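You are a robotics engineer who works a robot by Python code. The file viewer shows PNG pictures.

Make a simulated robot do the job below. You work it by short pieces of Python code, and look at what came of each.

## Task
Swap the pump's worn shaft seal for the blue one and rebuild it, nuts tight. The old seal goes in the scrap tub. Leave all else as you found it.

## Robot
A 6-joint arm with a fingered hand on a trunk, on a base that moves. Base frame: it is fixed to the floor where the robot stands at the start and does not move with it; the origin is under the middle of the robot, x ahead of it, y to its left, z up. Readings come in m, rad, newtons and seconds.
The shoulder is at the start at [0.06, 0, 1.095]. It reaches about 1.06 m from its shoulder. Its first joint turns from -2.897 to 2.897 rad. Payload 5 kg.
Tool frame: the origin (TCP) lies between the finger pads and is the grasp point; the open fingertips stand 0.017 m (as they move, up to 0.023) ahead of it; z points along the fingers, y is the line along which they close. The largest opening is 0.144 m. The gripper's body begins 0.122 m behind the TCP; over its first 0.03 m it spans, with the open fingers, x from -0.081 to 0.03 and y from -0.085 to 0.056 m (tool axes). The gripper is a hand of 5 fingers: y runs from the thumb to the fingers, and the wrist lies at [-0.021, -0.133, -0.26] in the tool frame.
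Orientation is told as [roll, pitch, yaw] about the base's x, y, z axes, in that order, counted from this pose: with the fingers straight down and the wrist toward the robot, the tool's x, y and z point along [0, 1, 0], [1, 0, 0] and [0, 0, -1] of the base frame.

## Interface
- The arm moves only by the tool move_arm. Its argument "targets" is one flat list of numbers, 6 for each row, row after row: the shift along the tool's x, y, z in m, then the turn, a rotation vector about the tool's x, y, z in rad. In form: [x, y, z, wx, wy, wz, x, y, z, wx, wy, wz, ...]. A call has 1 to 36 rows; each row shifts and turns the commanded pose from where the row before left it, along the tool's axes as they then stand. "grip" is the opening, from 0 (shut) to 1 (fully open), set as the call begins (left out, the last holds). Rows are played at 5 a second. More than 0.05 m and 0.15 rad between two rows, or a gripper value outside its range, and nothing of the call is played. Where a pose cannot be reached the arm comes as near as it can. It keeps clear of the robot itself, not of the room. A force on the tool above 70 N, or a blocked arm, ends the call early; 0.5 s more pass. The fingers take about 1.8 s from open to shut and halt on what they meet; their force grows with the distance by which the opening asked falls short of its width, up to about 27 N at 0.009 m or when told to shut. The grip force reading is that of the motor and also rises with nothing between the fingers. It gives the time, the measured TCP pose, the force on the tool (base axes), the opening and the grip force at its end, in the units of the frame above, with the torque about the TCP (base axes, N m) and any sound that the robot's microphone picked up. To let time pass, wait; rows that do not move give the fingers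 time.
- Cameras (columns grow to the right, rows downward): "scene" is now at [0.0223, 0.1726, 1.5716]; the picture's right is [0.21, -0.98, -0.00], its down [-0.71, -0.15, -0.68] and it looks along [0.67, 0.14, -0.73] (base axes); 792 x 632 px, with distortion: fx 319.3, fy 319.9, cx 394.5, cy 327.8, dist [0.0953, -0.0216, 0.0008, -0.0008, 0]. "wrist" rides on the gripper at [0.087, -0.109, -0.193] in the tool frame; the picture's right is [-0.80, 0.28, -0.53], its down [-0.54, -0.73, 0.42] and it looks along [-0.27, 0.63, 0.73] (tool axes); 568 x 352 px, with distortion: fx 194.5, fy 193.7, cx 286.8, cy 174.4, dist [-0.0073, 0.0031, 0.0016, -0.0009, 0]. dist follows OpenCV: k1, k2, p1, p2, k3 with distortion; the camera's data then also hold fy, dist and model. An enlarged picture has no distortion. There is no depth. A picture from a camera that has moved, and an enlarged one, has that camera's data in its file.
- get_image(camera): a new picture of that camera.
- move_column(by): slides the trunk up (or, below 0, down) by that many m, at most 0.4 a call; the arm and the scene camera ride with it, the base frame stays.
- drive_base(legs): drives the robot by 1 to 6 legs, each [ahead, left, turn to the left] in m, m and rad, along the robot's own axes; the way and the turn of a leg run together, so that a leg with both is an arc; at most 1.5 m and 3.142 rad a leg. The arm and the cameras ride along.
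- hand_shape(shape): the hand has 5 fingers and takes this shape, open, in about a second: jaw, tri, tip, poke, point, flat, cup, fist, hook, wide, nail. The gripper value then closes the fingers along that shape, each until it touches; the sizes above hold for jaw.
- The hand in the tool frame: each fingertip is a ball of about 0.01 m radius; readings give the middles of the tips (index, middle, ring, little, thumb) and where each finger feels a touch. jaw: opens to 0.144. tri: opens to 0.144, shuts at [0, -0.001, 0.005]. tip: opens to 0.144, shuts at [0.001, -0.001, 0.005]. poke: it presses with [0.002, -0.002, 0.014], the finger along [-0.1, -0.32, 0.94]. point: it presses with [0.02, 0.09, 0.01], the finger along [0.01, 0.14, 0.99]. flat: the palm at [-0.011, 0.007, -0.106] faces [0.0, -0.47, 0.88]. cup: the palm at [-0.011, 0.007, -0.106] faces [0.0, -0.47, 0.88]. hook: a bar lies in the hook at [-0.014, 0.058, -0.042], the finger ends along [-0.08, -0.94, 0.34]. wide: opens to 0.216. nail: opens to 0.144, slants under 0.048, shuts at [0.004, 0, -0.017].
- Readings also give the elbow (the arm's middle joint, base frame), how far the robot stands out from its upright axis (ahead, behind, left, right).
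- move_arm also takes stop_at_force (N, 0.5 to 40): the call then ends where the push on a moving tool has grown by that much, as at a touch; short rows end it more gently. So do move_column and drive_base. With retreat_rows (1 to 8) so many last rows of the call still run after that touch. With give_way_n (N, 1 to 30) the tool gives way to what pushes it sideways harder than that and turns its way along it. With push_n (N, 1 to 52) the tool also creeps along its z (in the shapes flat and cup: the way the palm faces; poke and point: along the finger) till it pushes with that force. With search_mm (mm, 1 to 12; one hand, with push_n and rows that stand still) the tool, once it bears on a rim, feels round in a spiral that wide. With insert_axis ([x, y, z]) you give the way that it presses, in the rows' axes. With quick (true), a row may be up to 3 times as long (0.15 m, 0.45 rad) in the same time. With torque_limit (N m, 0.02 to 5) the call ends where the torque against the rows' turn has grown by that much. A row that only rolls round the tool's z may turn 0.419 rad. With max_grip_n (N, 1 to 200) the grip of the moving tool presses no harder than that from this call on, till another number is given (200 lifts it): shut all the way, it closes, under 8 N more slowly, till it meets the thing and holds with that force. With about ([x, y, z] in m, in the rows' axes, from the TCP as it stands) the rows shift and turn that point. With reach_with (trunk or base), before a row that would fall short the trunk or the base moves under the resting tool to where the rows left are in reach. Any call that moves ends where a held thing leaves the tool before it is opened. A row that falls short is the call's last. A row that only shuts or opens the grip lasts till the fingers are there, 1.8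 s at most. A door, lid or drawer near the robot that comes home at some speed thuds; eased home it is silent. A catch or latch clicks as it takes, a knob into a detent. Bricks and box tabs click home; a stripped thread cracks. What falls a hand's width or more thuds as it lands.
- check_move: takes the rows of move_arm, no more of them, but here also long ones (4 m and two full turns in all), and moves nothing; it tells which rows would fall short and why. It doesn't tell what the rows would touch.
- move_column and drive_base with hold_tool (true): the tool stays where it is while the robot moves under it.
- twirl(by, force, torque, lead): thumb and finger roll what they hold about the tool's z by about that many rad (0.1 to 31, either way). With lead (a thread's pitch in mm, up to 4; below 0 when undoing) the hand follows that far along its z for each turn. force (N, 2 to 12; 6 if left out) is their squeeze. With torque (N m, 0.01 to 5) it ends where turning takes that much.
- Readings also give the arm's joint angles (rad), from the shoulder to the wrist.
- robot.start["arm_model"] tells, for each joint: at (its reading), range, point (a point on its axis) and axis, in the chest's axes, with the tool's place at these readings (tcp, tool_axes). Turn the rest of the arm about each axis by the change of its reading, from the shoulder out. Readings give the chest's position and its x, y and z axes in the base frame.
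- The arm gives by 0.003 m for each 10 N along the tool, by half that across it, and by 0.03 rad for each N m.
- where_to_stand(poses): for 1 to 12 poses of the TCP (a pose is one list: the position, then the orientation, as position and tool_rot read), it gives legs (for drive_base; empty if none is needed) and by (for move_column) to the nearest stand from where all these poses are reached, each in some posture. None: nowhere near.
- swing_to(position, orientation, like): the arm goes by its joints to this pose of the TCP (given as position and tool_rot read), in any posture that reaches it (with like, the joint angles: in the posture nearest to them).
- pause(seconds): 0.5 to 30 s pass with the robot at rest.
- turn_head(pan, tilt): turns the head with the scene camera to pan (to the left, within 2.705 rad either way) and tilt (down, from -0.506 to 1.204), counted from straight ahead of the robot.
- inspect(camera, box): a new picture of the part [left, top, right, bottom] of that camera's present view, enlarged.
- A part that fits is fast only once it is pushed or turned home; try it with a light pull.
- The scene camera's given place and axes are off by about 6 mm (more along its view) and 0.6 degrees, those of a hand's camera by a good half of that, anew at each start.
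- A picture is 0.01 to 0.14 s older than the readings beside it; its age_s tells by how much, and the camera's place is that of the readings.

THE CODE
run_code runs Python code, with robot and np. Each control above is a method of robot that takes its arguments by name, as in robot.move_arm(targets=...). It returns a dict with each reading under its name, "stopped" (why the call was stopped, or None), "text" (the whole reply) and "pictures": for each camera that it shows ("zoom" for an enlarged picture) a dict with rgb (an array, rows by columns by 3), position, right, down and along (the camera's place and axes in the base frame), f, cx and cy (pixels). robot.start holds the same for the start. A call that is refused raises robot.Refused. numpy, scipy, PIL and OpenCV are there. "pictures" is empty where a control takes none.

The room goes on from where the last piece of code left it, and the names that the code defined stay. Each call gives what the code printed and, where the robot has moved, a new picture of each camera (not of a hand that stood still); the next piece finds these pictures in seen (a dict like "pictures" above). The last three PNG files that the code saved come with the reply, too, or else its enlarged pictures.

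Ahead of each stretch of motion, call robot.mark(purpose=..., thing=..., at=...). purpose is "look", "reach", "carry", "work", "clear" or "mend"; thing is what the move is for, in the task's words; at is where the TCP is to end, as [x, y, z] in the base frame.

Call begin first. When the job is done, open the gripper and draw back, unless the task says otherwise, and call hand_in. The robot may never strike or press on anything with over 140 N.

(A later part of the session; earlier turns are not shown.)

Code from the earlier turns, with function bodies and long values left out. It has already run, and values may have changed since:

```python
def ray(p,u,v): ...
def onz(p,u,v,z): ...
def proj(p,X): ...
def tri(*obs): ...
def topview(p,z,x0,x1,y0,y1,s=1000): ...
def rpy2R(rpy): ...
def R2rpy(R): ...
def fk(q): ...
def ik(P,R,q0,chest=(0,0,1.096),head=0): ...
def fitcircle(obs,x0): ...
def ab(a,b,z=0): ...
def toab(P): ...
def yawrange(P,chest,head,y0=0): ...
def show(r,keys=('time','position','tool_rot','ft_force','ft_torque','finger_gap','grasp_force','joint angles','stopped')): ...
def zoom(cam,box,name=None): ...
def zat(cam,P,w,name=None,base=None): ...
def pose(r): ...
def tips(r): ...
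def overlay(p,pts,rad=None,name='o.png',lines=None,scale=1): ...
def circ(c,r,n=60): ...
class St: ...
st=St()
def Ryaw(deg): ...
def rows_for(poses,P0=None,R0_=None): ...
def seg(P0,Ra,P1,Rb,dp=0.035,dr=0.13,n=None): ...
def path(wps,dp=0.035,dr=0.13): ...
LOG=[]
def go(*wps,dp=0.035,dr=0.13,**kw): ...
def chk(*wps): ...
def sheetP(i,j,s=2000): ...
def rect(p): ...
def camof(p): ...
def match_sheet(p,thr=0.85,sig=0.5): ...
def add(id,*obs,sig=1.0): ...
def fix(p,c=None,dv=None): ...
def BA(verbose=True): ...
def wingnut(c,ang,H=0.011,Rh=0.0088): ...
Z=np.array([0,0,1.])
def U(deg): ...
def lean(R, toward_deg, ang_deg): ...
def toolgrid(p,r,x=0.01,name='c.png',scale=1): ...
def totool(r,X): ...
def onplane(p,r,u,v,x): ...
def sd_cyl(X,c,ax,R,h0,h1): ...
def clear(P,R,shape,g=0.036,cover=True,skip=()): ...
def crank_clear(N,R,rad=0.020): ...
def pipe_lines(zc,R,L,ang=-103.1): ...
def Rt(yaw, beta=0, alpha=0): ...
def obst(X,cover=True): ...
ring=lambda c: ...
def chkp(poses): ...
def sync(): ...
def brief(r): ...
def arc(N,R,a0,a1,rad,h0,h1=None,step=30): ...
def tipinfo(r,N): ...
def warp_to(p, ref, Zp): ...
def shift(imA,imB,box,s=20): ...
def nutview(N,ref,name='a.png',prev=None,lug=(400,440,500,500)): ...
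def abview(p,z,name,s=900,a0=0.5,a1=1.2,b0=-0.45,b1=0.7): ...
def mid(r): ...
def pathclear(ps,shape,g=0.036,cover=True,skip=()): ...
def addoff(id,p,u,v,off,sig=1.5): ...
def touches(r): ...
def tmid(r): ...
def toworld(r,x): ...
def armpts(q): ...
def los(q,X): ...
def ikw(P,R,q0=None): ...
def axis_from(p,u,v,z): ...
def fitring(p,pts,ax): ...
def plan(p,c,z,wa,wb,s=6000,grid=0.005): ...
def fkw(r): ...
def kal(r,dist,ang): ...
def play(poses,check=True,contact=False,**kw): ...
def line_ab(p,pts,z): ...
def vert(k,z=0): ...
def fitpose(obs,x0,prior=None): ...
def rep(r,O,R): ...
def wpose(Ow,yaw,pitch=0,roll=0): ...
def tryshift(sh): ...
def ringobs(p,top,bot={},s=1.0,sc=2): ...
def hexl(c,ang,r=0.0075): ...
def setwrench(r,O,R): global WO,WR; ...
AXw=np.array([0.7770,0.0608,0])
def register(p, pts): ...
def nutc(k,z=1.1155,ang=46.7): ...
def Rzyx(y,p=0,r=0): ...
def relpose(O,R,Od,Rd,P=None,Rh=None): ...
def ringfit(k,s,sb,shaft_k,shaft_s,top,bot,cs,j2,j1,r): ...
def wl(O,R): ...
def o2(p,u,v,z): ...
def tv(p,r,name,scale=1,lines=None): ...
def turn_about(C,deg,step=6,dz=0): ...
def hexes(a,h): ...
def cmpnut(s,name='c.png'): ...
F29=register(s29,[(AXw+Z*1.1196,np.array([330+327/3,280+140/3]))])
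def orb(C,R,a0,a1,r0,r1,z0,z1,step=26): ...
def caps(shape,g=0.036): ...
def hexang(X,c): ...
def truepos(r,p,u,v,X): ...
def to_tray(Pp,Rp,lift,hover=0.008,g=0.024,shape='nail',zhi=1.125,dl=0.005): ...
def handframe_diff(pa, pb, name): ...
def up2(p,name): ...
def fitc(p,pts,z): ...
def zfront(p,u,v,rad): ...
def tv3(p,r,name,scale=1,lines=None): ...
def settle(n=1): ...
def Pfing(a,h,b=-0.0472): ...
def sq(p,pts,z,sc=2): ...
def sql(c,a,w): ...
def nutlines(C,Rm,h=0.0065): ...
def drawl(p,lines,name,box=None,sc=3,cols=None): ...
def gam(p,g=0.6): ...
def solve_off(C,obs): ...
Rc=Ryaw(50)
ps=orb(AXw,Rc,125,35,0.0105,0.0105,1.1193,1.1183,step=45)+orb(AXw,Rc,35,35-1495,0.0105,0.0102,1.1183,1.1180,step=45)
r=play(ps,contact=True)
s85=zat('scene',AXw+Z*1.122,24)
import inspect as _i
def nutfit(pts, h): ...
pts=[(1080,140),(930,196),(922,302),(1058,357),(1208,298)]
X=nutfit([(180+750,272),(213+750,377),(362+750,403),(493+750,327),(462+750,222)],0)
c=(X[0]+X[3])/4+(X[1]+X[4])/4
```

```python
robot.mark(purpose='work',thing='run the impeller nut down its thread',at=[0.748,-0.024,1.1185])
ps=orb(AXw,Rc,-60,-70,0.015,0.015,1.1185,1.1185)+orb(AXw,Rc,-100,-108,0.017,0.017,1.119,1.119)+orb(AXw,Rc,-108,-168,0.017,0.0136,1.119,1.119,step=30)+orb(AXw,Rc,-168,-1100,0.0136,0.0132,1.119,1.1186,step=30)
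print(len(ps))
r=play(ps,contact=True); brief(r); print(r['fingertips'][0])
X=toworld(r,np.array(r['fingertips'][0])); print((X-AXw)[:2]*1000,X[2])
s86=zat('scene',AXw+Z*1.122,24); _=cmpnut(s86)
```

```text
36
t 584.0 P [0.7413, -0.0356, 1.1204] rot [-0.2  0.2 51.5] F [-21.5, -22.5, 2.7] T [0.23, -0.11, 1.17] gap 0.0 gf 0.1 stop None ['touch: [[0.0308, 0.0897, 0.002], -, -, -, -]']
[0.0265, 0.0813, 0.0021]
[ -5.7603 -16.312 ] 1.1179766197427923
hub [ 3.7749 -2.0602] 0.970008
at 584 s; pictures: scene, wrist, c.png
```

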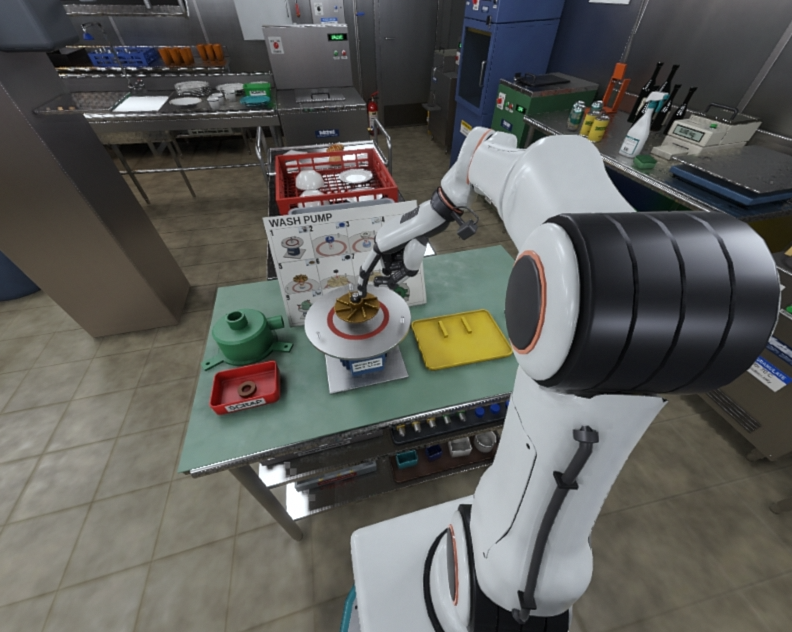

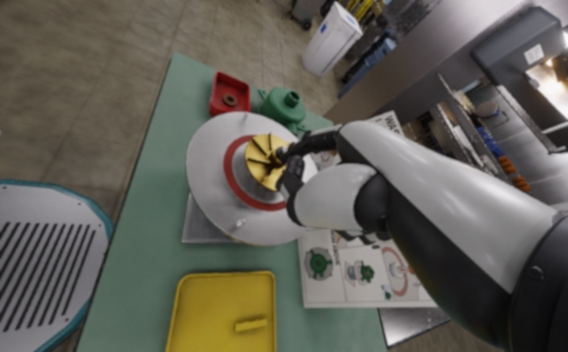

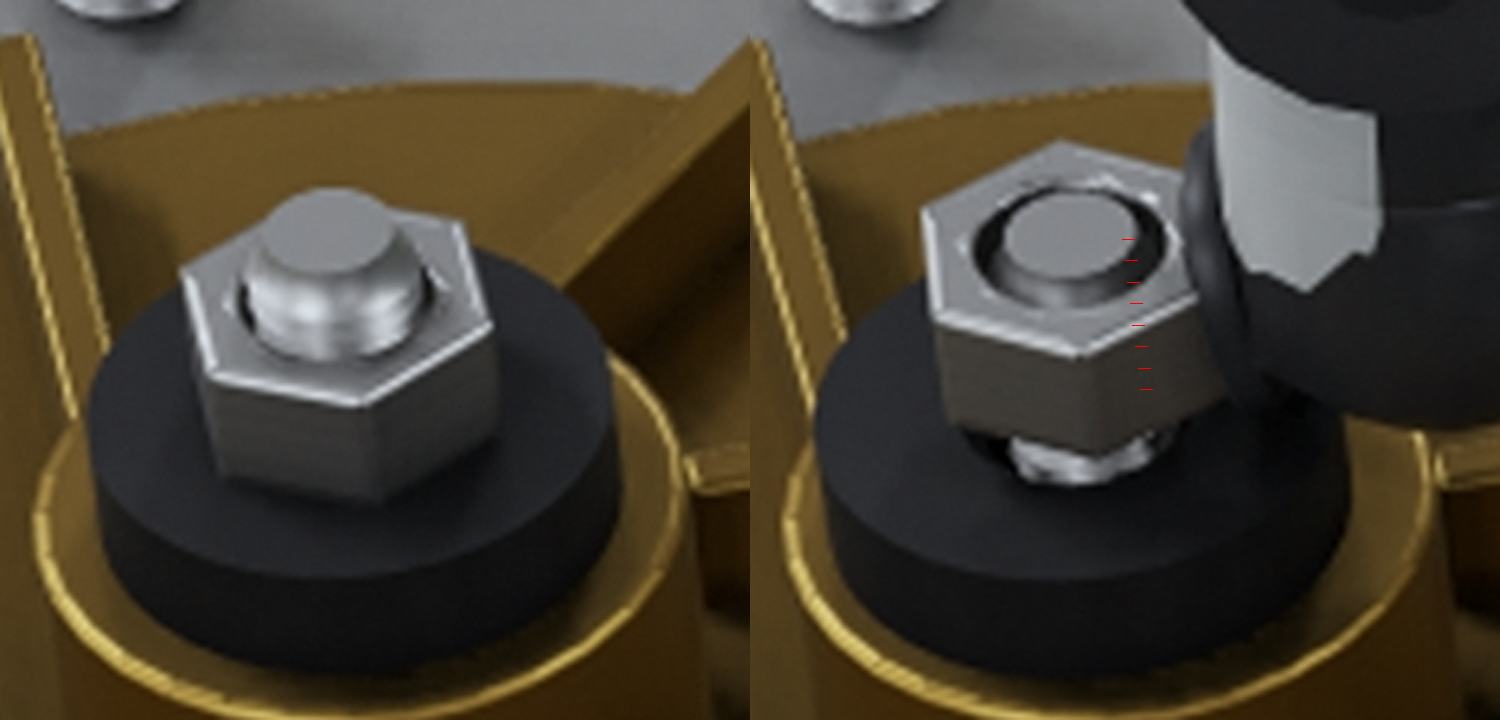

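```python
cP=np.array([-0.0012,-0.0005,0])
def Pnut(yaw,z): return np.r_[AXw[:2],z]-Ryaw(yaw)@cP
robot.mark(purpose='mend',thing='free the fingertip and pinch the impeller nut',at=[float(x) for x in Pnut(71,1.108)])
ps=orb(AXw,Rc,-60,-70,0.015,0.015,1.1185,1.1185)+orb(AXw,Rc,-100,-108,0.019,0.019,1.119,1.119)+orb(AXw,Rc,-108,-110,0.024,0.024,1.124,1.124)+orb(AXw,Rc,-108,-110,0.024,0.024,1.14,1.14)
ps+=seg(ps[-1][0],Rc,Pnut(71,1.148),Ryaw(71),0.03)
r=play(ps,contact=True); brief(r)
r=robot.hand_shape(shape='nail'); st.r=r; brief(r)
s87=zat('scene',AXw+Z*1.122,24); _=cmpnut(s87)
k87=zat('wrist',AXw+Z*1.1188,50)
drawl(gam(fix(k87)),hexes(41,0.0033),'a.png',(134,46,434,306),sc=2)
```

```text
t 586.7 P [0.7777, 0.0601, 1.1487] rot [ 0.  -0.1 70.9] F [-0.5, 0.1, -0.2] T [-0.02, -0.01, 0.01] gap 0.1365 gf 0.1 stop None []
t 587.6 P [0.7776, 0.0597, 1.1489] rot [ 0.  -0.1 70.9] F [0.1, -0.1, 1.2] T [-0.02, -0.01, 0.0] gap 0.1325 gf 0.0 stop None []
hub [ 1.6691 -1.5448] 0.9684722
at 591 s; pictures: scene, wrist, c.png, a.png
```

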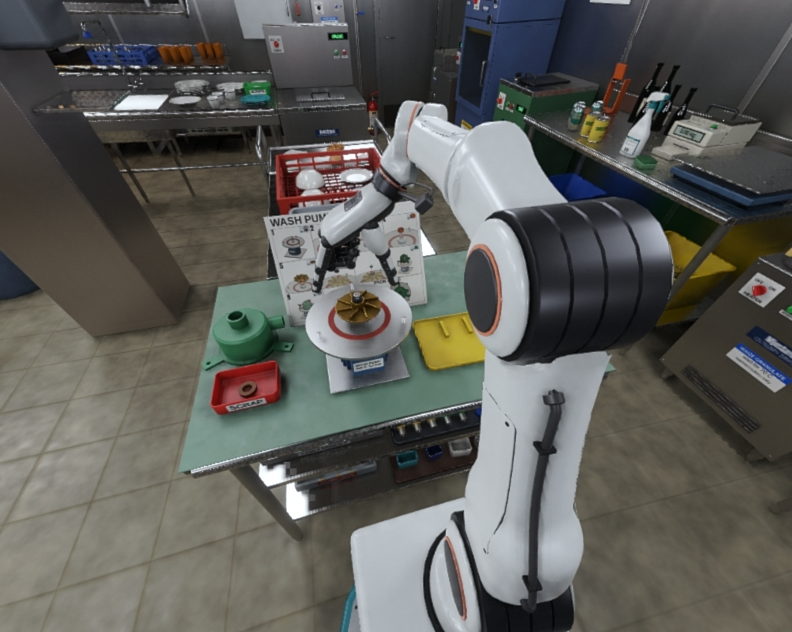

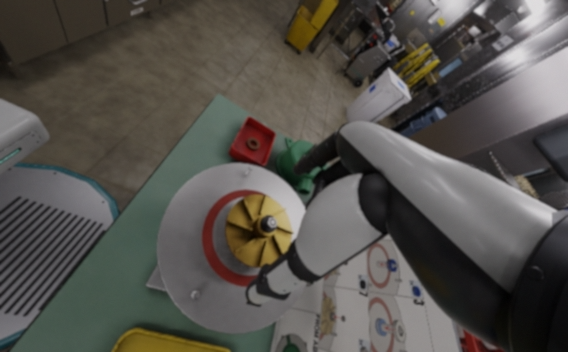

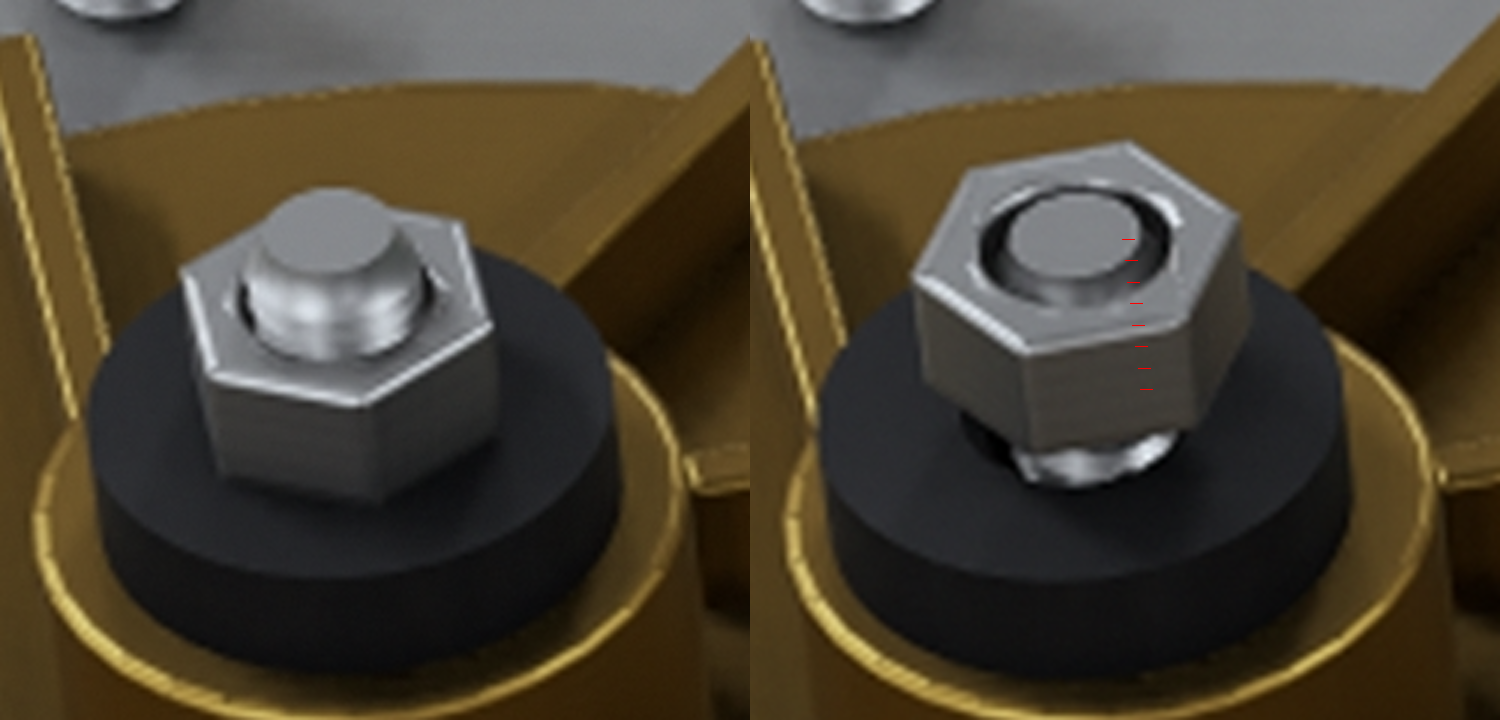

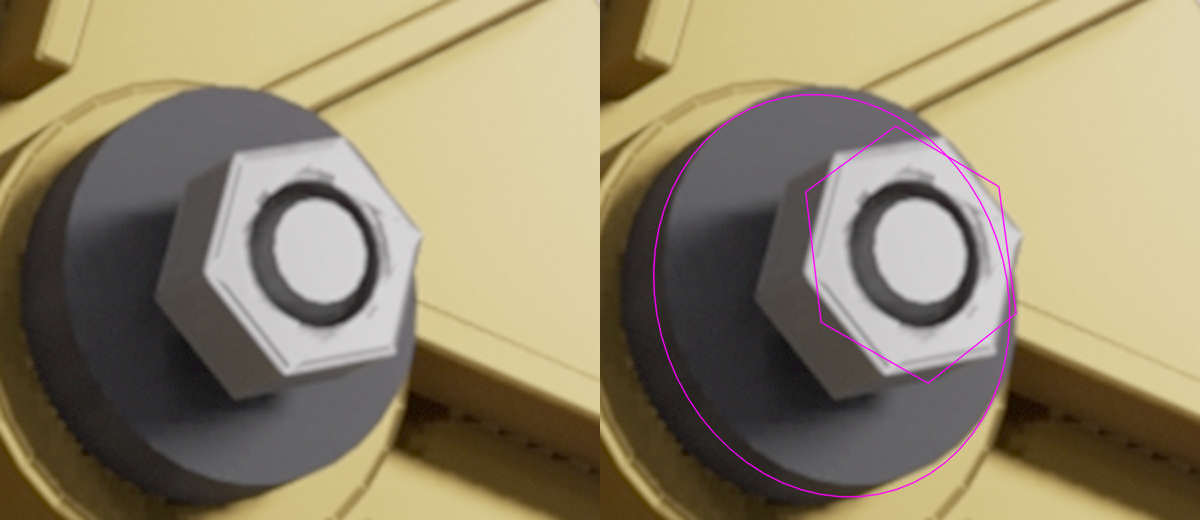

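```python
X=nutfit([(1130,140),(968,170),(915,273),(1027,354),(1187,323),(1241,217)],0.0032); c=X.mean(0); ang=hexang(X,c)%60; print(((c-AXw)*1000)[:2],ang)
y0=(ang+30)%60+60; print(y0)
q=np.array(st.r['joint angles'])
for y in list(np.arange(71,112,8))+list(np.arange(100,-231,-15)):
    res=ikw(Pnut(y,1.108),Ryaw(y),q)
    q=res[0] if isinstance(res,tuple) else res
    print(y,np.round(q,2),res[1:] if isinstance(res,tuple) else '')
print([ (j['range']) for j in robot.start['arm_model']['joints']] if 'joints' in robot.start['arm_model'] else robot.start['arm_model'])
```

```text
[-0.0043  0.0443] 17.876636321331755
107.87663632133176
71 [ 0.09  0.21  0.    1.61  0.17  1.63 -2.21] (np.float64(7.98049993704033e-15),)
79 [ 0.08  0.27  0.    1.54  0.11  1.75 -2.35] (np.float64(1.1662742577675497e-11),)
87 [ 0.07  0.32  0.    1.48  0.03  1.87 -2.5 ] (np.float64(1.9084174838397438e-10),)
95 [ 0.06  0.37  0.    1.41 -0.06  1.99 -2.65] (np.float64(7.807610742825744e-09),)
103 [ 0.04  0.41  0.    1.34 -0.16  2.11 -2.81] (np.float64(3.804572944558007e-11),)
111 [ 0.02  0.46  0.    1.27 -0.27  2.24 -2.97] (np.float64(1.834660445048498e-09),)
100 [ 0.05  0.4   0.    1.36 -0.12  2.07 -2.75] (np.float64(3.1374352944253012e-12),)
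85 [ 0.07  0.3   0.    1.49  0.05  1.84 -2.46] (np.float64(4.2766088064889887e-13),)
70 [ 0.09  0.21  0.    1.62  0.18  1.61 -2.19] (np.float64(6.939490500587574e-14),)
55 [ 0.09  0.11  0.    1.74  0.28  1.39 -1.91] (np.float64(2.217400938043204e-13),)
40 [ 0.07  0.02  0.    1.85  0.33  1.17 -1.6 ] (np.float64(1.0613865792350077e-11),)
25 [ 0.02 -0.06  0.    1.93  0.29  0.96 -1.24] (np.float64(5.238587992820937e-10),)
10 [-0.04 -0.13  0.    2.    0.14  0.8  -0.78] (np.float64(1.5431587576089586e-08),)
-5 [-0.13 -0.16  0.    2.03 -0.17  0.73 -0.22] (np.float64(6.941353248940557e-14),)
-20 [-0.22 -0.16  0.    2.03 -0.52  0.79  0.32] (np.float64(3.17402813557974e-14),)
-35 [-0.3  -0.12  0.    1.99 -0.8   0.96  0.71] (np.float64(9.510829960578439e-16),)
-50 [-0.37 -0.06  0.    1.93 -0.97  1.17  0.97] (np.float64(1.5908654628112001e-09),)
-65 [-0.41  0.02  0.    1.84 -1.08  1.4   1.15] (np.float64(2.48094201638161e-10),)
-80 [-0.43  0.11  0.    1.73 -1.15  1.63  1.27] (np.float64(1.5281666075208777e-10),)
-95 [-0.43  0.21  0.    1.61 -1.21  1.86  1.36] (np.float64(7.930087315274761e-10),)
-110 [-0.41  0.31  0.    1.49 -1.26  2.09  1.42] (np.float64(1.6568130431689493e-08),)
-125 [-0.38  0.4   0.    1.36 -1.32  2.32  1.46] (np.float64(4.2019775076439235e-12),)
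-140 [-0.34  0.48  0.    1.24 -1.4   2.56  1.48] (np.float64(2.3755841017631004e-08),)
-155 [-0.3   0.55  0.    1.13 -1.52  2.84  1.45] (np.float64(1.3634881680345131e-08),)
-170 [-0.25  0.56  0.    1.13 -1.41  2.86  1.66] (np.float64(0.01161346534910066),)
-185 [-0.2   0.57  0.    1.12 -1.26  2.86  1.9 ] (np.float64(0.015948155212286836),)
-200 [-0.14  0.58  0.    1.09 -1.12  2.86  2.14] (np.float64(0.011548310081133323),)
-215 [-0.09  0.6   0.    1.06 -0.96  2.84  2.4 ] (np.float64(5.891594392291193e-12),)
-230 [-0.04  0.55  0.    1.14 -0.6   2.55  2.86] (np.float64(3.632744933467198e-11),)
{'at': [0.98925, -0.14137, 0.0, 1.61775, 0.08465, 1.56573, -1.49732], 'range': [[-2.86234, 2.86234], [-1.46608, 2.05949], [0.0, 0.0], [0.03491, 2.56563], [-2.86234, 2.86234], [-2.86234, 2.86234], [-3.00197, 3.00197]], 'point': [[0.0598, 0.0003, -0.1714], [0.0598, 0.0003, 0.0003], [0.0515, 0.0128, 0.1053], [0.0536, 0.0097, 0.356], [0.1233, -0.0964, 0.4074], [0.2759, -0.3285, 0.4338], [0.318, -0.3285, 0.3779]], 'axis': [[0.0002, -0.0003, -1.0], [0.8356, 0.5493, 0.0], [0.0, 0.0, 0.0], [0.8356, 0.5493, 0.0], [0.5468, -0.8319, 0.0947], [0.9907, 0.0637, 0.1203], [0.6019, -0.0006, -0.7986]], 'slides': [False, False, False, False, False, False, False], 'tcp': [0.4092, -0.3074, 0.1736], 'tool_axes': [[0.0, 1.0, -0.0007], [1.0, 0.0, 0.0001], [0.0001, -0.0007, -1.0]]}
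at 591 s; pictures: none, as the robot has not moved
```

```python
robot.mark(purpose='reach',thing='impeller nut',at=[float(x) for x in Pnut(105,1.1085)])
ps=path([(Pnut(100,1.130),Ryaw(100),0.004),(Pnut(105,1.118),Ryaw(105),0.004),(Pnut(105,1.1085),Ryaw(105),0.003)])
r=play(ps,contact=True,grip=0.026/0.144); brief(r); print(st.err,totool(r,AXw+Z*1.1155),r['fingertips'])
k88=zat('wrist',AXw+Z*1.1188,70); 
drawl(gam(fix(k88)),hexes(17.9,0.0032),'a.png',(134,46,434,306),sc=2)
s88=zat('scene',AXw+Z*1.122,30,'b.png')
```

```text
t 595.0 P [0.7765, 0.0597, 1.11] rot [ -0.1   0.  104.6] F [-0.4, -0.2, -0.5] T [-0.02, -0.02, -0.01] gap 0.0261 gf 0.0 stop None []
[ 0.0008 -0.0013  0.0015] [-0.0008  0.0009 -0.0055] [[0.0036, 0.0231, -0.0158], [-0.0113, -0.0059, -0.0667], [-0.0351, -0.0102, -0.0775], [-0.0513, -0.0118, -0.088], [0.0038, -0.0237, -0.0183]]
at 595 s; pictures: scene, wrist, a.png, b.png
```

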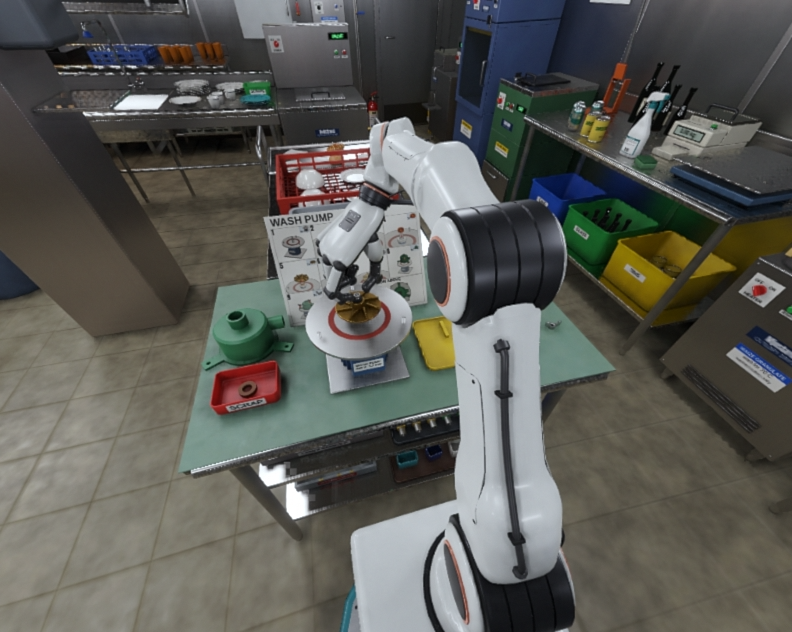

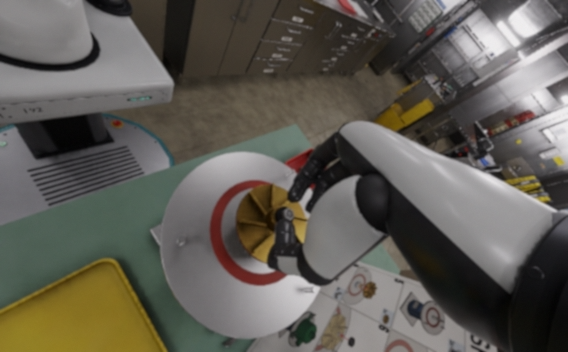

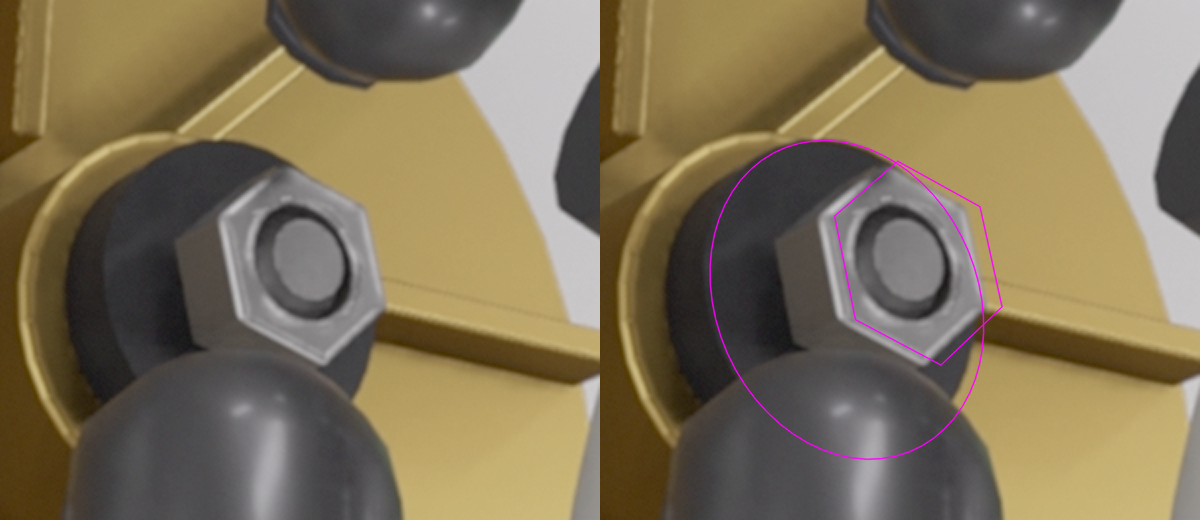

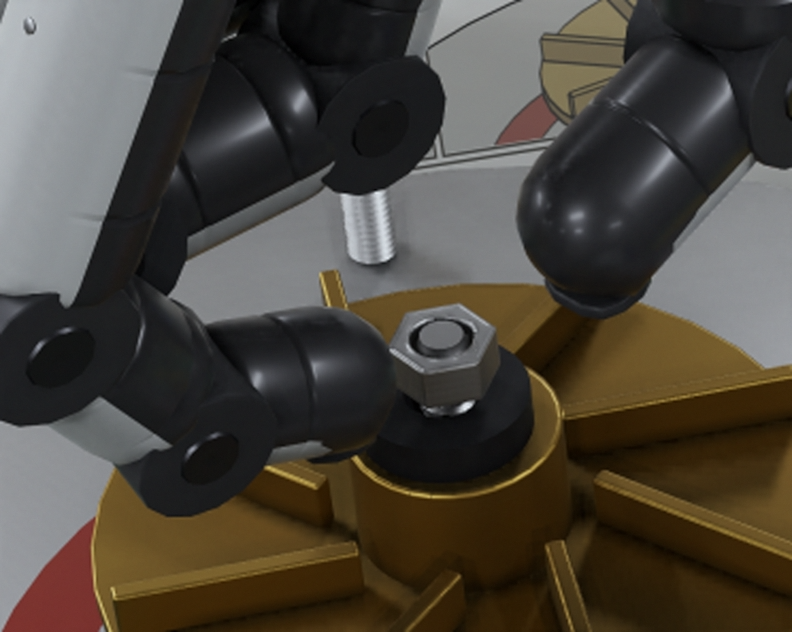

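```python
robot.mark(purpose='work',thing='screw the impeller nut down',at=[float(x) for x in Pnut(-135,1.1062)])
def stroke(y0,y1,z0,z1,step=15):
    n=int(np.ceil(abs(y1-y0)/step)); return [(Pnut(y0+(y1-y0)*k/n,z0+(z1-z0)*k/n),Ryaw(y0+(y1-y0)*k/n)) for k in range(1,n+1)]
r=play([(Pnut(105,1.1072),Ryaw(105))]*4,grip=0,max_grip_n=12,contact=True); brief(r)
ps=stroke(105,97,1.1072,1.1072)+stroke(97,-127,1.1072,1.1064,step=14)+stroke(-127,-135,1.1064,1.1064)
print(chkp(ps))
r=play(ps,contact=True,quick=True,torque_limit=0.25); brief(r); print(st.err,totool(r,AXw+Z*1.1147),r['fingertips'])
k89=zat('wrist',AXw+Z*1.1188,70,'a.png')
```

```text
t 596.3 P [0.7766, 0.0591, 1.1087] rot [ -0.2   0.1 104.6] F [1.1, -0.9, 0.9] T [0.02, -0.02, 0.0] gap 0.0074 gf 6.7 stop None ['mean force: [-0.05, 0.37, 0.49]', 'touch: [[-0.0017, 0.0082, -0.0076], -, -, -, [-0.0012, -0.0048, -0.0075]]']
every row is in reach
t 600.7 P [0.778, 0.0586, 1.1092] rot [   0.7   -0.1 -135.2] F [-3.6, 1.6, 2.1] T [0.03, 0.02, -0.02] gap 0.0043 gf 11.7 stop None ['touch: [[-0.002, 0.0059, -0.0056], -, -, -, [-0.0019, -0.0063, -0.0069]]']
[ 0.0005 -0.001   0.0028] [-0.0022 -0.0008 -0.0055] [[0.0045, 0.0129, -0.0148], [-0.0118, -0.0027, -0.0839], [-0.036, -0.0056, -0.0931], [-0.0527, -0.008, -0.1004], [0.0021, -0.0144, -0.0173]]
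at 601 s; pictures: scene, wrist, a.png
```

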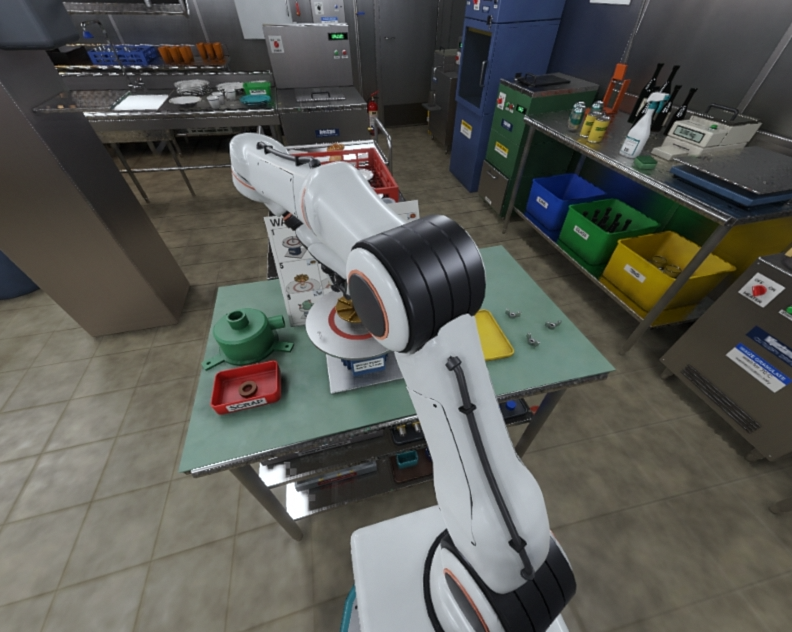

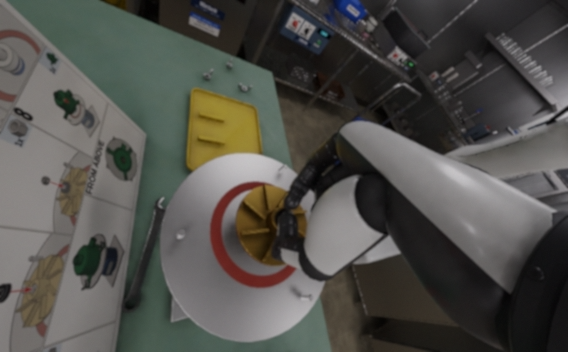

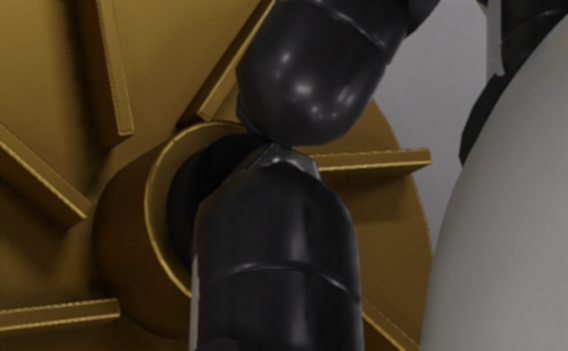

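```python
def back(y0,y1,z0,z1):
    ps=[(st.P,st.R)]*2+stroke(y0,y0+8,z0,z0)+stroke(y0+8,y1-8,z0,z1,step=19)+stroke(y1-8,y1,z1,z1)
    return play(ps,contact=True,quick=True,grip=0.03/0.144)
r=back(-135,105,1.1064,1.1064); brief(r); print(st.err,totool(r,AXw+Z*1.1147))
s89=zat('scene',AXw+Z*1.122,24); _=cmpnut(s89)
```

```text
t 606.3 P [0.7778, 0.059, 1.1078] rot [ -0.1   0.  104.9] F [-0.3, -0.1, 0.3] T [-0.03, 0.01, -0.03] gap 0.0306 gf 0.0 stop None []
[ 0.0021 -0.002   0.0014] [ 0.0003  0.0019 -0.0069]
hub [ 1.0441 -1.4309] 0.88106656
at 606 s; pictures: scene, wrist, c.png
```

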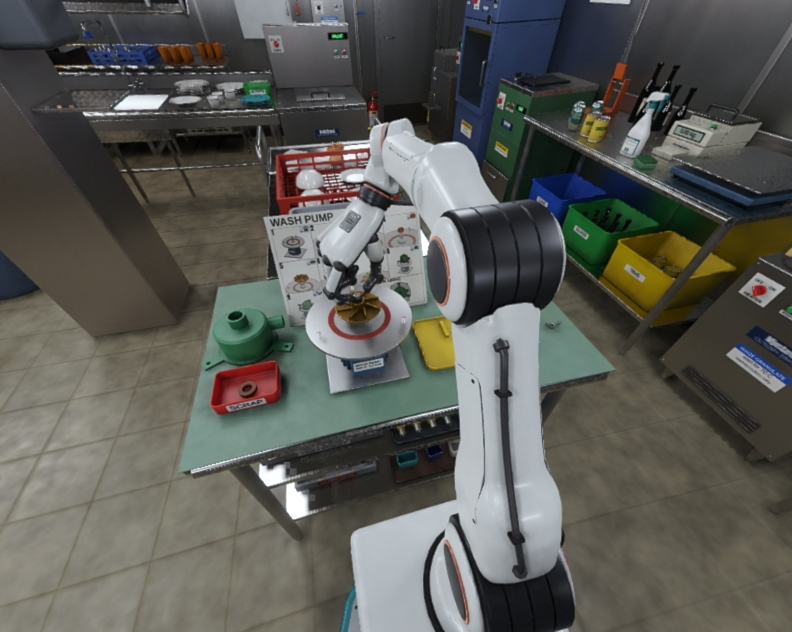

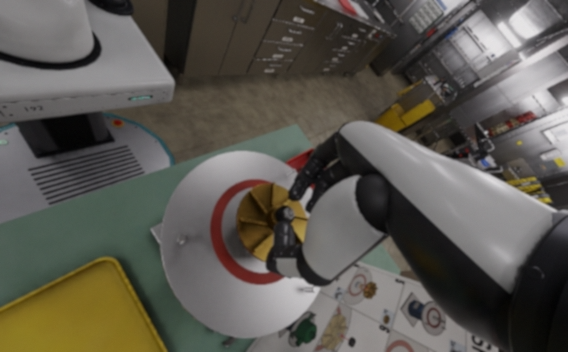

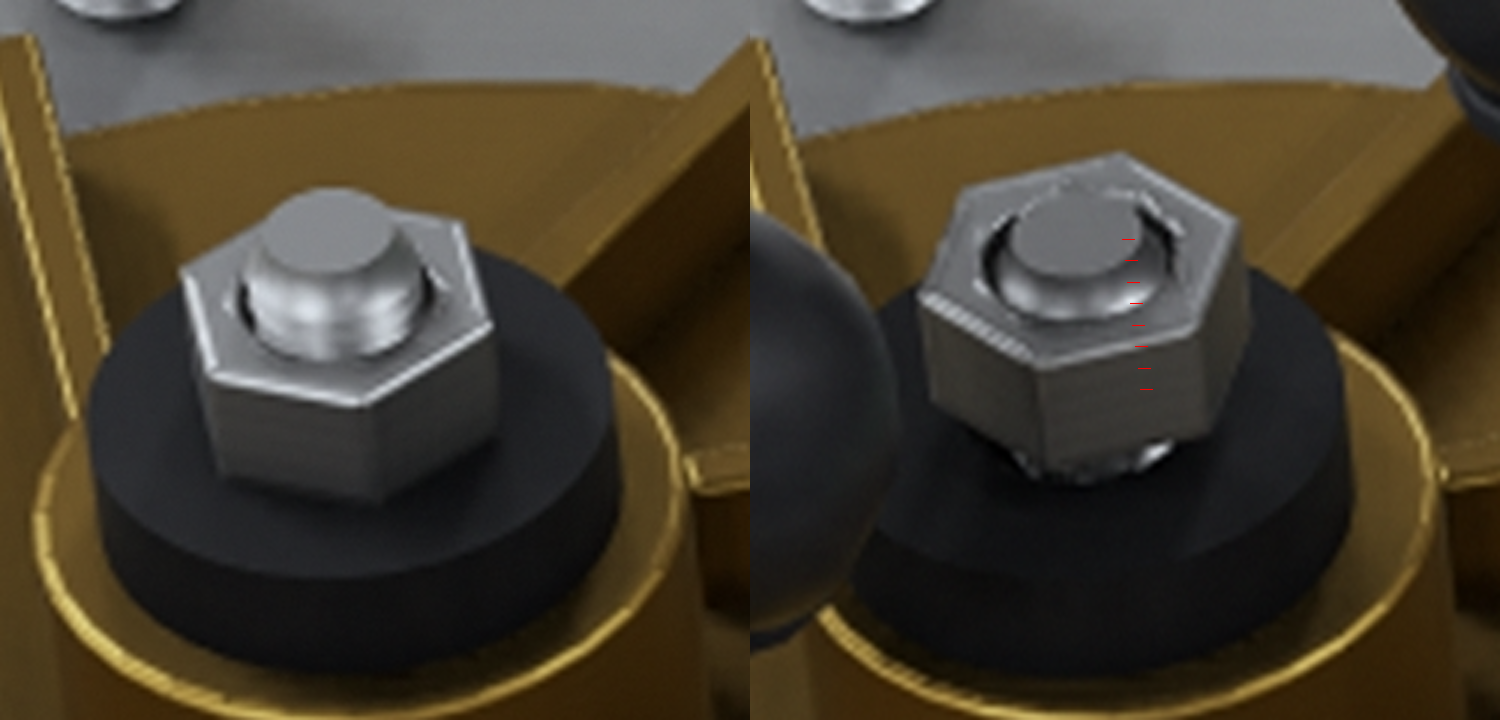

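```python
z=1.1058
for i in range(2):
    ps=[(Pnut(105,z),Ryaw(105))]*5+stroke(105,97,z,z)+stroke(97,-127,z,z-0.0008,step=14)+stroke(-127,-135,z-0.0008,z-0.0008)
    r=play(ps,grip=0,max_grip_n=12,contact=True,quick=True,torque_limit=0.25); brief(r); print(st.err)
    if r['stopped']: break
    z-=0.0008
    r=back(-135,105,z,z); brief(r)
    s90=zat('scene',AXw+Z*1.122,24); _=cmpnut(s90,'c%d.png'%i)
```

```text
t 613.0 P [0.7789, 0.0598, 1.1091] rot [   0.4    0.1 -135.3] F [-2.2, 1.0, 3.2] T [0.0, -0.02, 0.0] gap 0.0063 gf 11.9 stop None ['touch: [[-0.0025, 0.0055, -0.0078], -, -, -, [-0.0028, -0.0061, -0.0075]]']
[0.0014 0.0002 0.0041]
t 618.8 P [0.7778, 0.0589, 1.1072] rot [ -0.1   0.1 104.6] F [-0.6, -0.3, -0.6] T [-0.02, -0.02, -0.02] gap 0.0299 gf 0.0 stop None []
hub [ 0.8537 -1.0651] 0.8575032
t 625.5 P [0.7796, 0.0596, 1.1082] rot [   0.8    0.2 -135.2] F [-4.5, 3.9, 2.0] T [0.0, -0.02, 0.0] gap 0.0042 gf 12.0 stop None ['touch: [[-0.0006, 0.0066, -0.0076], -, -, -, [-0.0013, -0.0064, -0.0059]]']
[0.0021 0.     0.004 ]
t 631.7 P [0.7775, 0.0587, 1.1062] rot [  0.1  -0.1 104.9] F [-0.6, 0.2, 0.3] T [0.02, 0.01, 0.01] gap 0.0304 gf 0.1 stop None []
hub [ 0.9477 -1.2961] 0.8157924
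at 632 s; pictures: scene, wrist, c0.png, c1.png
```

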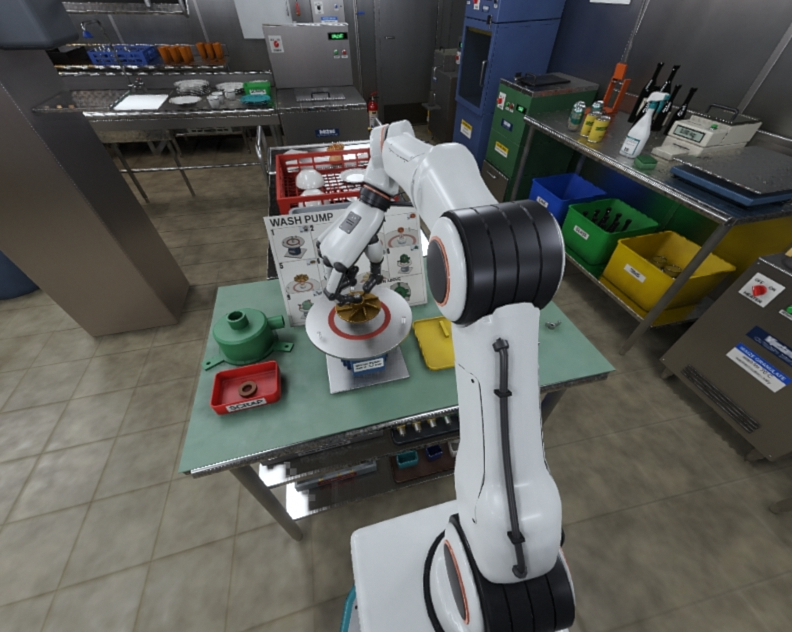

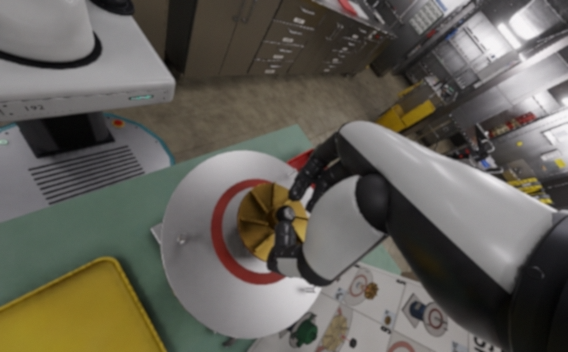

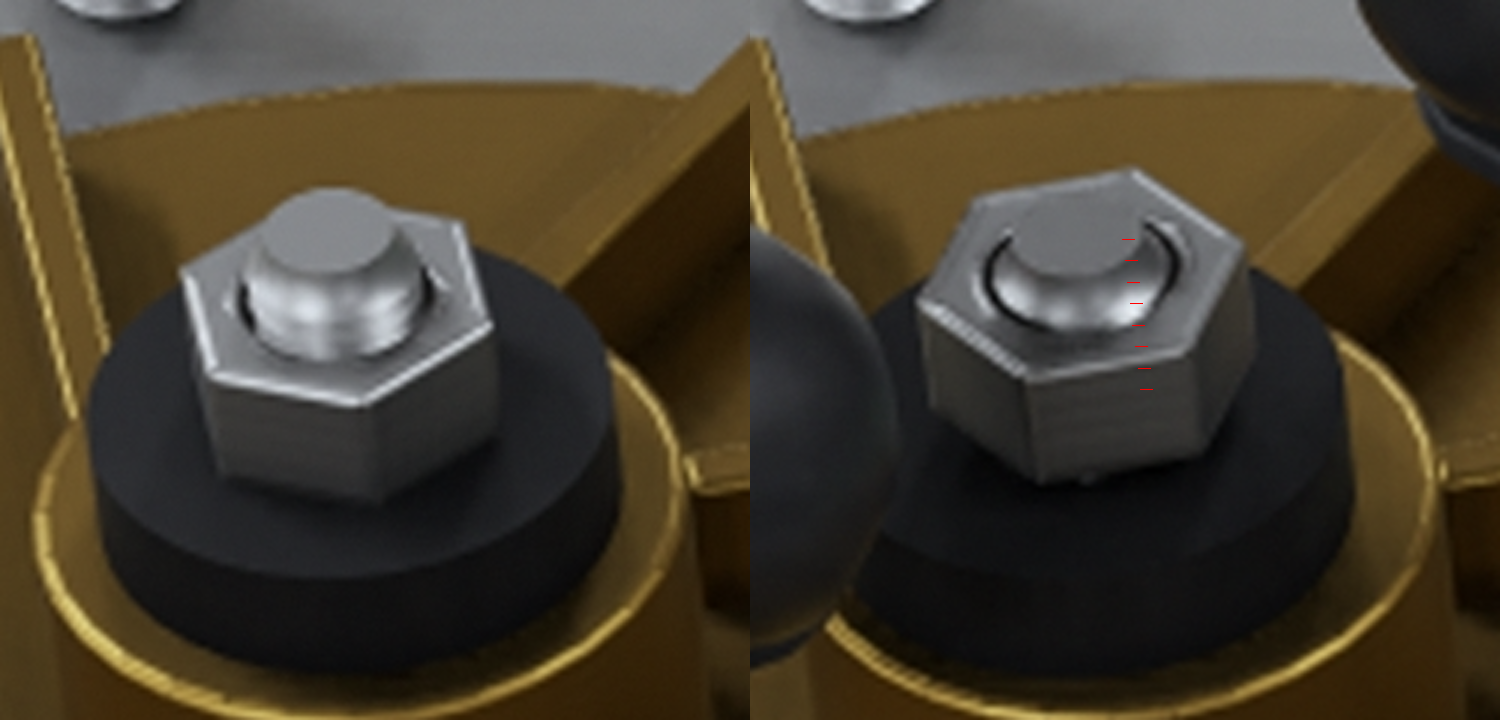

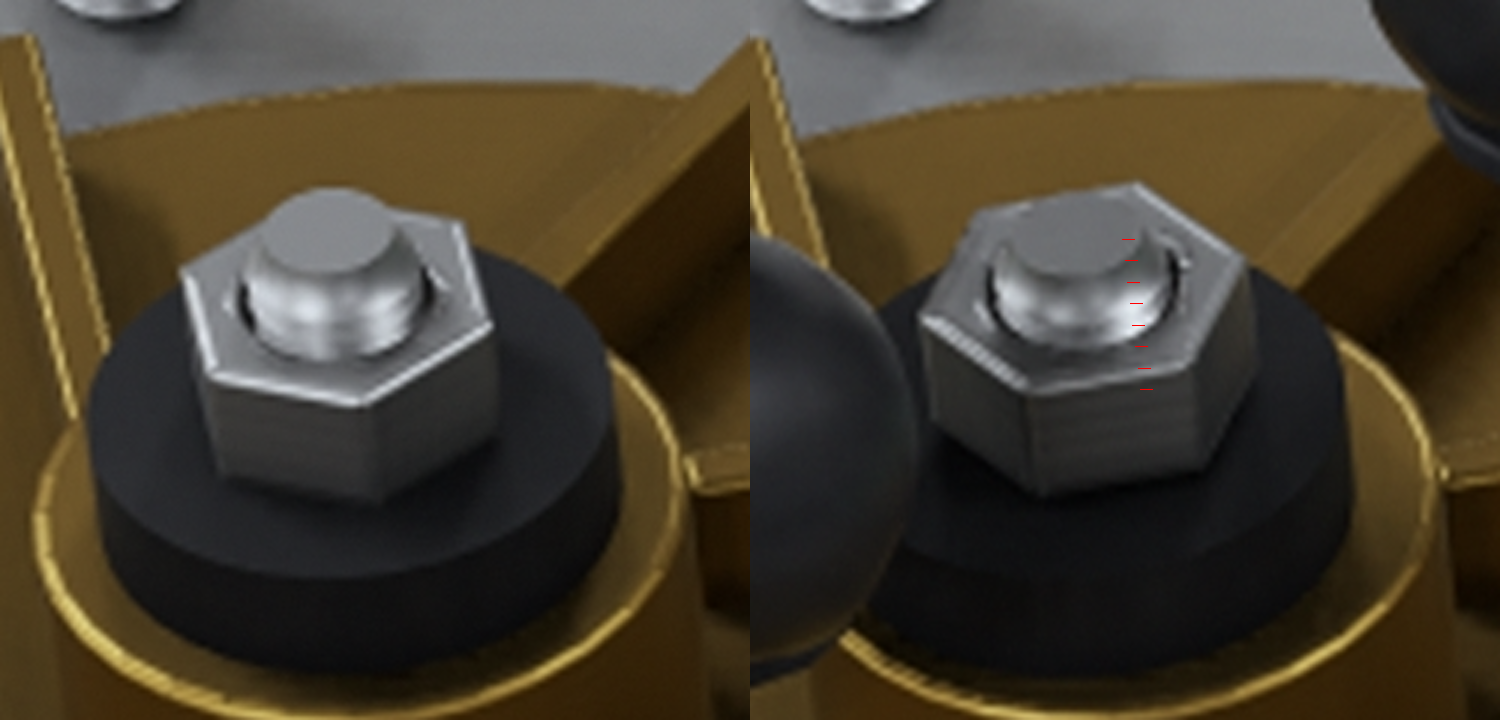

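```python
robot.mark(purpose='work',thing='tighten the impeller nut',at=[float(x) for x in Pnut(-105,1.103)])
z=1.1036
ps=[(Pnut(105,z),Ryaw(105))]*6+stroke(105,97,z,z)+stroke(97,-43,z,z-0.0008,step=14)+stroke(-43,-130,z-0.0008,z-0.001,step=5.5)
print(len(ps))
r=play(ps,grip=0,max_grip_n=24,contact=True,quick=True,torque_limit=0.22); brief(r); print(st.err, r['fingertips'])
r2=robot.pause(seconds=0.5); brief(r2); st.r=r2
k91=zat('wrist',AXw+Z*1.1188,70,'a.png')
```

```text
33
t 640.6 P [0.7786, 0.0603, 1.105] rot [   0.4    0.2 -129.9] F [0.6, 6.5, 3.1] T [-0.02, -0.05, 0.04] gap 0.0047 gf 23.9 stop None ['touch: [[-0.0021, 0.0074, -0.0069], -, -, -, [-0.0014, -0.0074, -0.0081]]']
[0.001  0.0007 0.0024] [[0.0042, 0.0143, -0.0152], [-0.0123, -0.0035, -0.0829], [-0.0345, -0.0061, -0.0934], [-0.0529, -0.007, -0.1002], [0.0024, -0.0141, -0.0169]]
t 641.1 P [0.7786, 0.0603, 1.105] rot [   0.4    0.2 -129.9] F [-0.1, 7.0, 4.0] T [-0.06, -0.03, 0.03] gap 0.0047 gf 24.3 stop None ['mean force: [0.3, 6.68, 3.67]', 'touch: [[-0.0023, 0.0067, -0.0068], -, -, -, [-0.001, -0.0068, -0.0082]]']
at 641 s; pictures: scene, wrist, a.png
```

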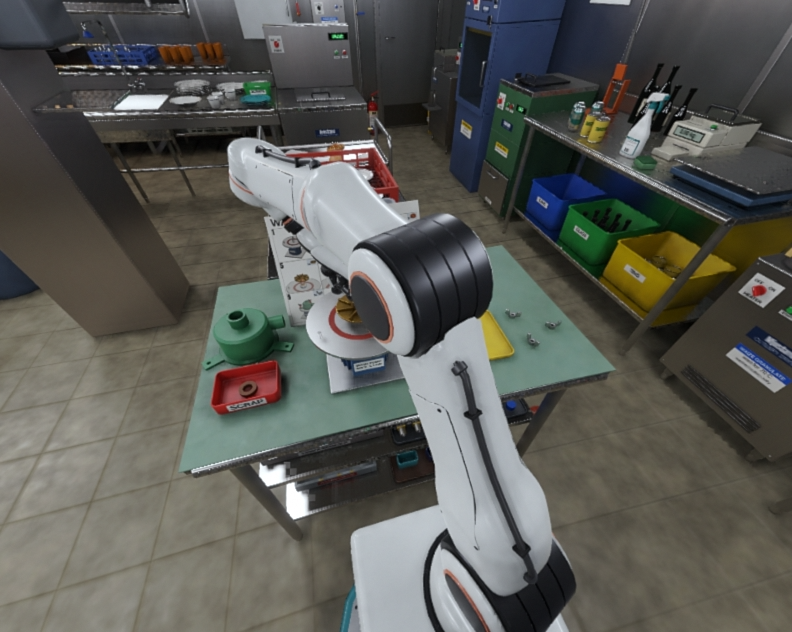

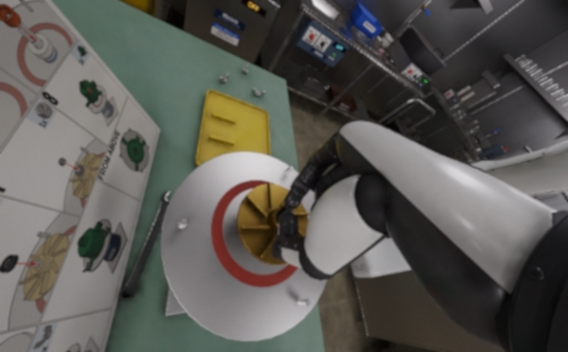

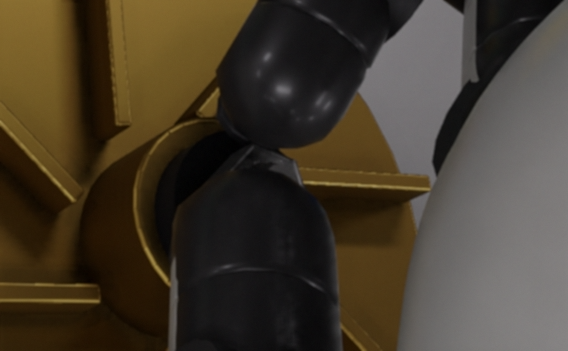

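```python
ps=stroke(-130,-152,1.1026,1.1026,step=4.5); print(chkp(ps))
r=play(ps,contact=True,torque_limit=0.22); brief(r); print(st.err, r['fingertips'])
r2=robot.pause(seconds=0.5); brief(r2); st.r=r2
k92=zat('wrist',AXw+Z*1.1188,70,'a.png')
for q in LOG:
    if q.get('shape')=='nail' and 230<q['time']<300: print(q['time'],q['position'],np.degrees(q['tool_rot'][2]).round(1),q['ft_force'],q['ft_torque'],q['grasp_force'],q['stopped'])
```

```text
every row is in reach
t 642.4 P [0.7783, 0.06, 1.105] rot [   0.6   -0.1 -151.9] F [0.8, 5.9, 4.3] T [-0.05, -0.03, 0.15] gap 0.0047 gf 23.9 stop None ['touch: [[-0.0022, 0.0071, -0.0069], -, -, -, [0.0018, -0.0066, -0.0073]]']
[0.0012 0.0005 0.0024] [[0.0042, 0.0143, -0.0152], [-0.0123, -0.0035, -0.0829], [-0.0345, -0.0061, -0.0934], [-0.0529, -0.007, -0.1002], [0.0024, -0.0141, -0.0169]]
t 642.9 P [0.7783, 0.06, 1.105] rot [   0.6    0.  -151.9] F [0.2, 6.6, 3.8] T [-0.06, -0.02, 0.16] gap 0.0047 gf 23.9 stop None ['mean force: [0.21, 6.57, 4.34]', 'touch: [[-0.0025, 0.0066, -0.0074], -, -, -, [0.0014, -0.0069, -0.0067]]']
251.3 [0.7787, 0.0585, 1.1178] 16.8 [0.4, 0.1, 1.1] [0.02, -0.03, -0.01] 0.1 None
252.7 [0.78, 0.0573, 1.1043] 16.8 [0.3, 0.3, 1.3] [-0.02, 0.0, 0.0] 0.1 None
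254.6 [0.7809, 0.0565, 1.1046] 16.7 [2.4, -0.7, 2.5] [0.03, -0.01, -0.02] 11.3 None
255.7 [0.7808, 0.058, 1.1055] 28.4 [0.6, -1.4, 3.3] [0.02, 0.03, -0.01] 20.1 None
256.7 [0.7808, 0.0594, 1.1057] 40.3 [-0.1, -1.8, 1.9] [0.02, 0.05, -0.03] 23.5 None
257.5 [0.7823, 0.0597, 1.1067] 52.4 [-0.2, -0.5, 1.7] [-0.03, 0.08, 0.04] 23.8 None
292.6 [0.7772, 0.06, 1.1122] 4.9 [-0.9, -0.2, 0.7] [0.0, -0.01, 0.01] 5.5 the grip shut on nothing
293.7 [0.7781, 0.061, 1.1337] 10.1 [0.9, -0.2, -0.3] [-0.06, 0.02, 0.02] 17.8 None
at 643 s; pictures: scene, wrist, a.png
```

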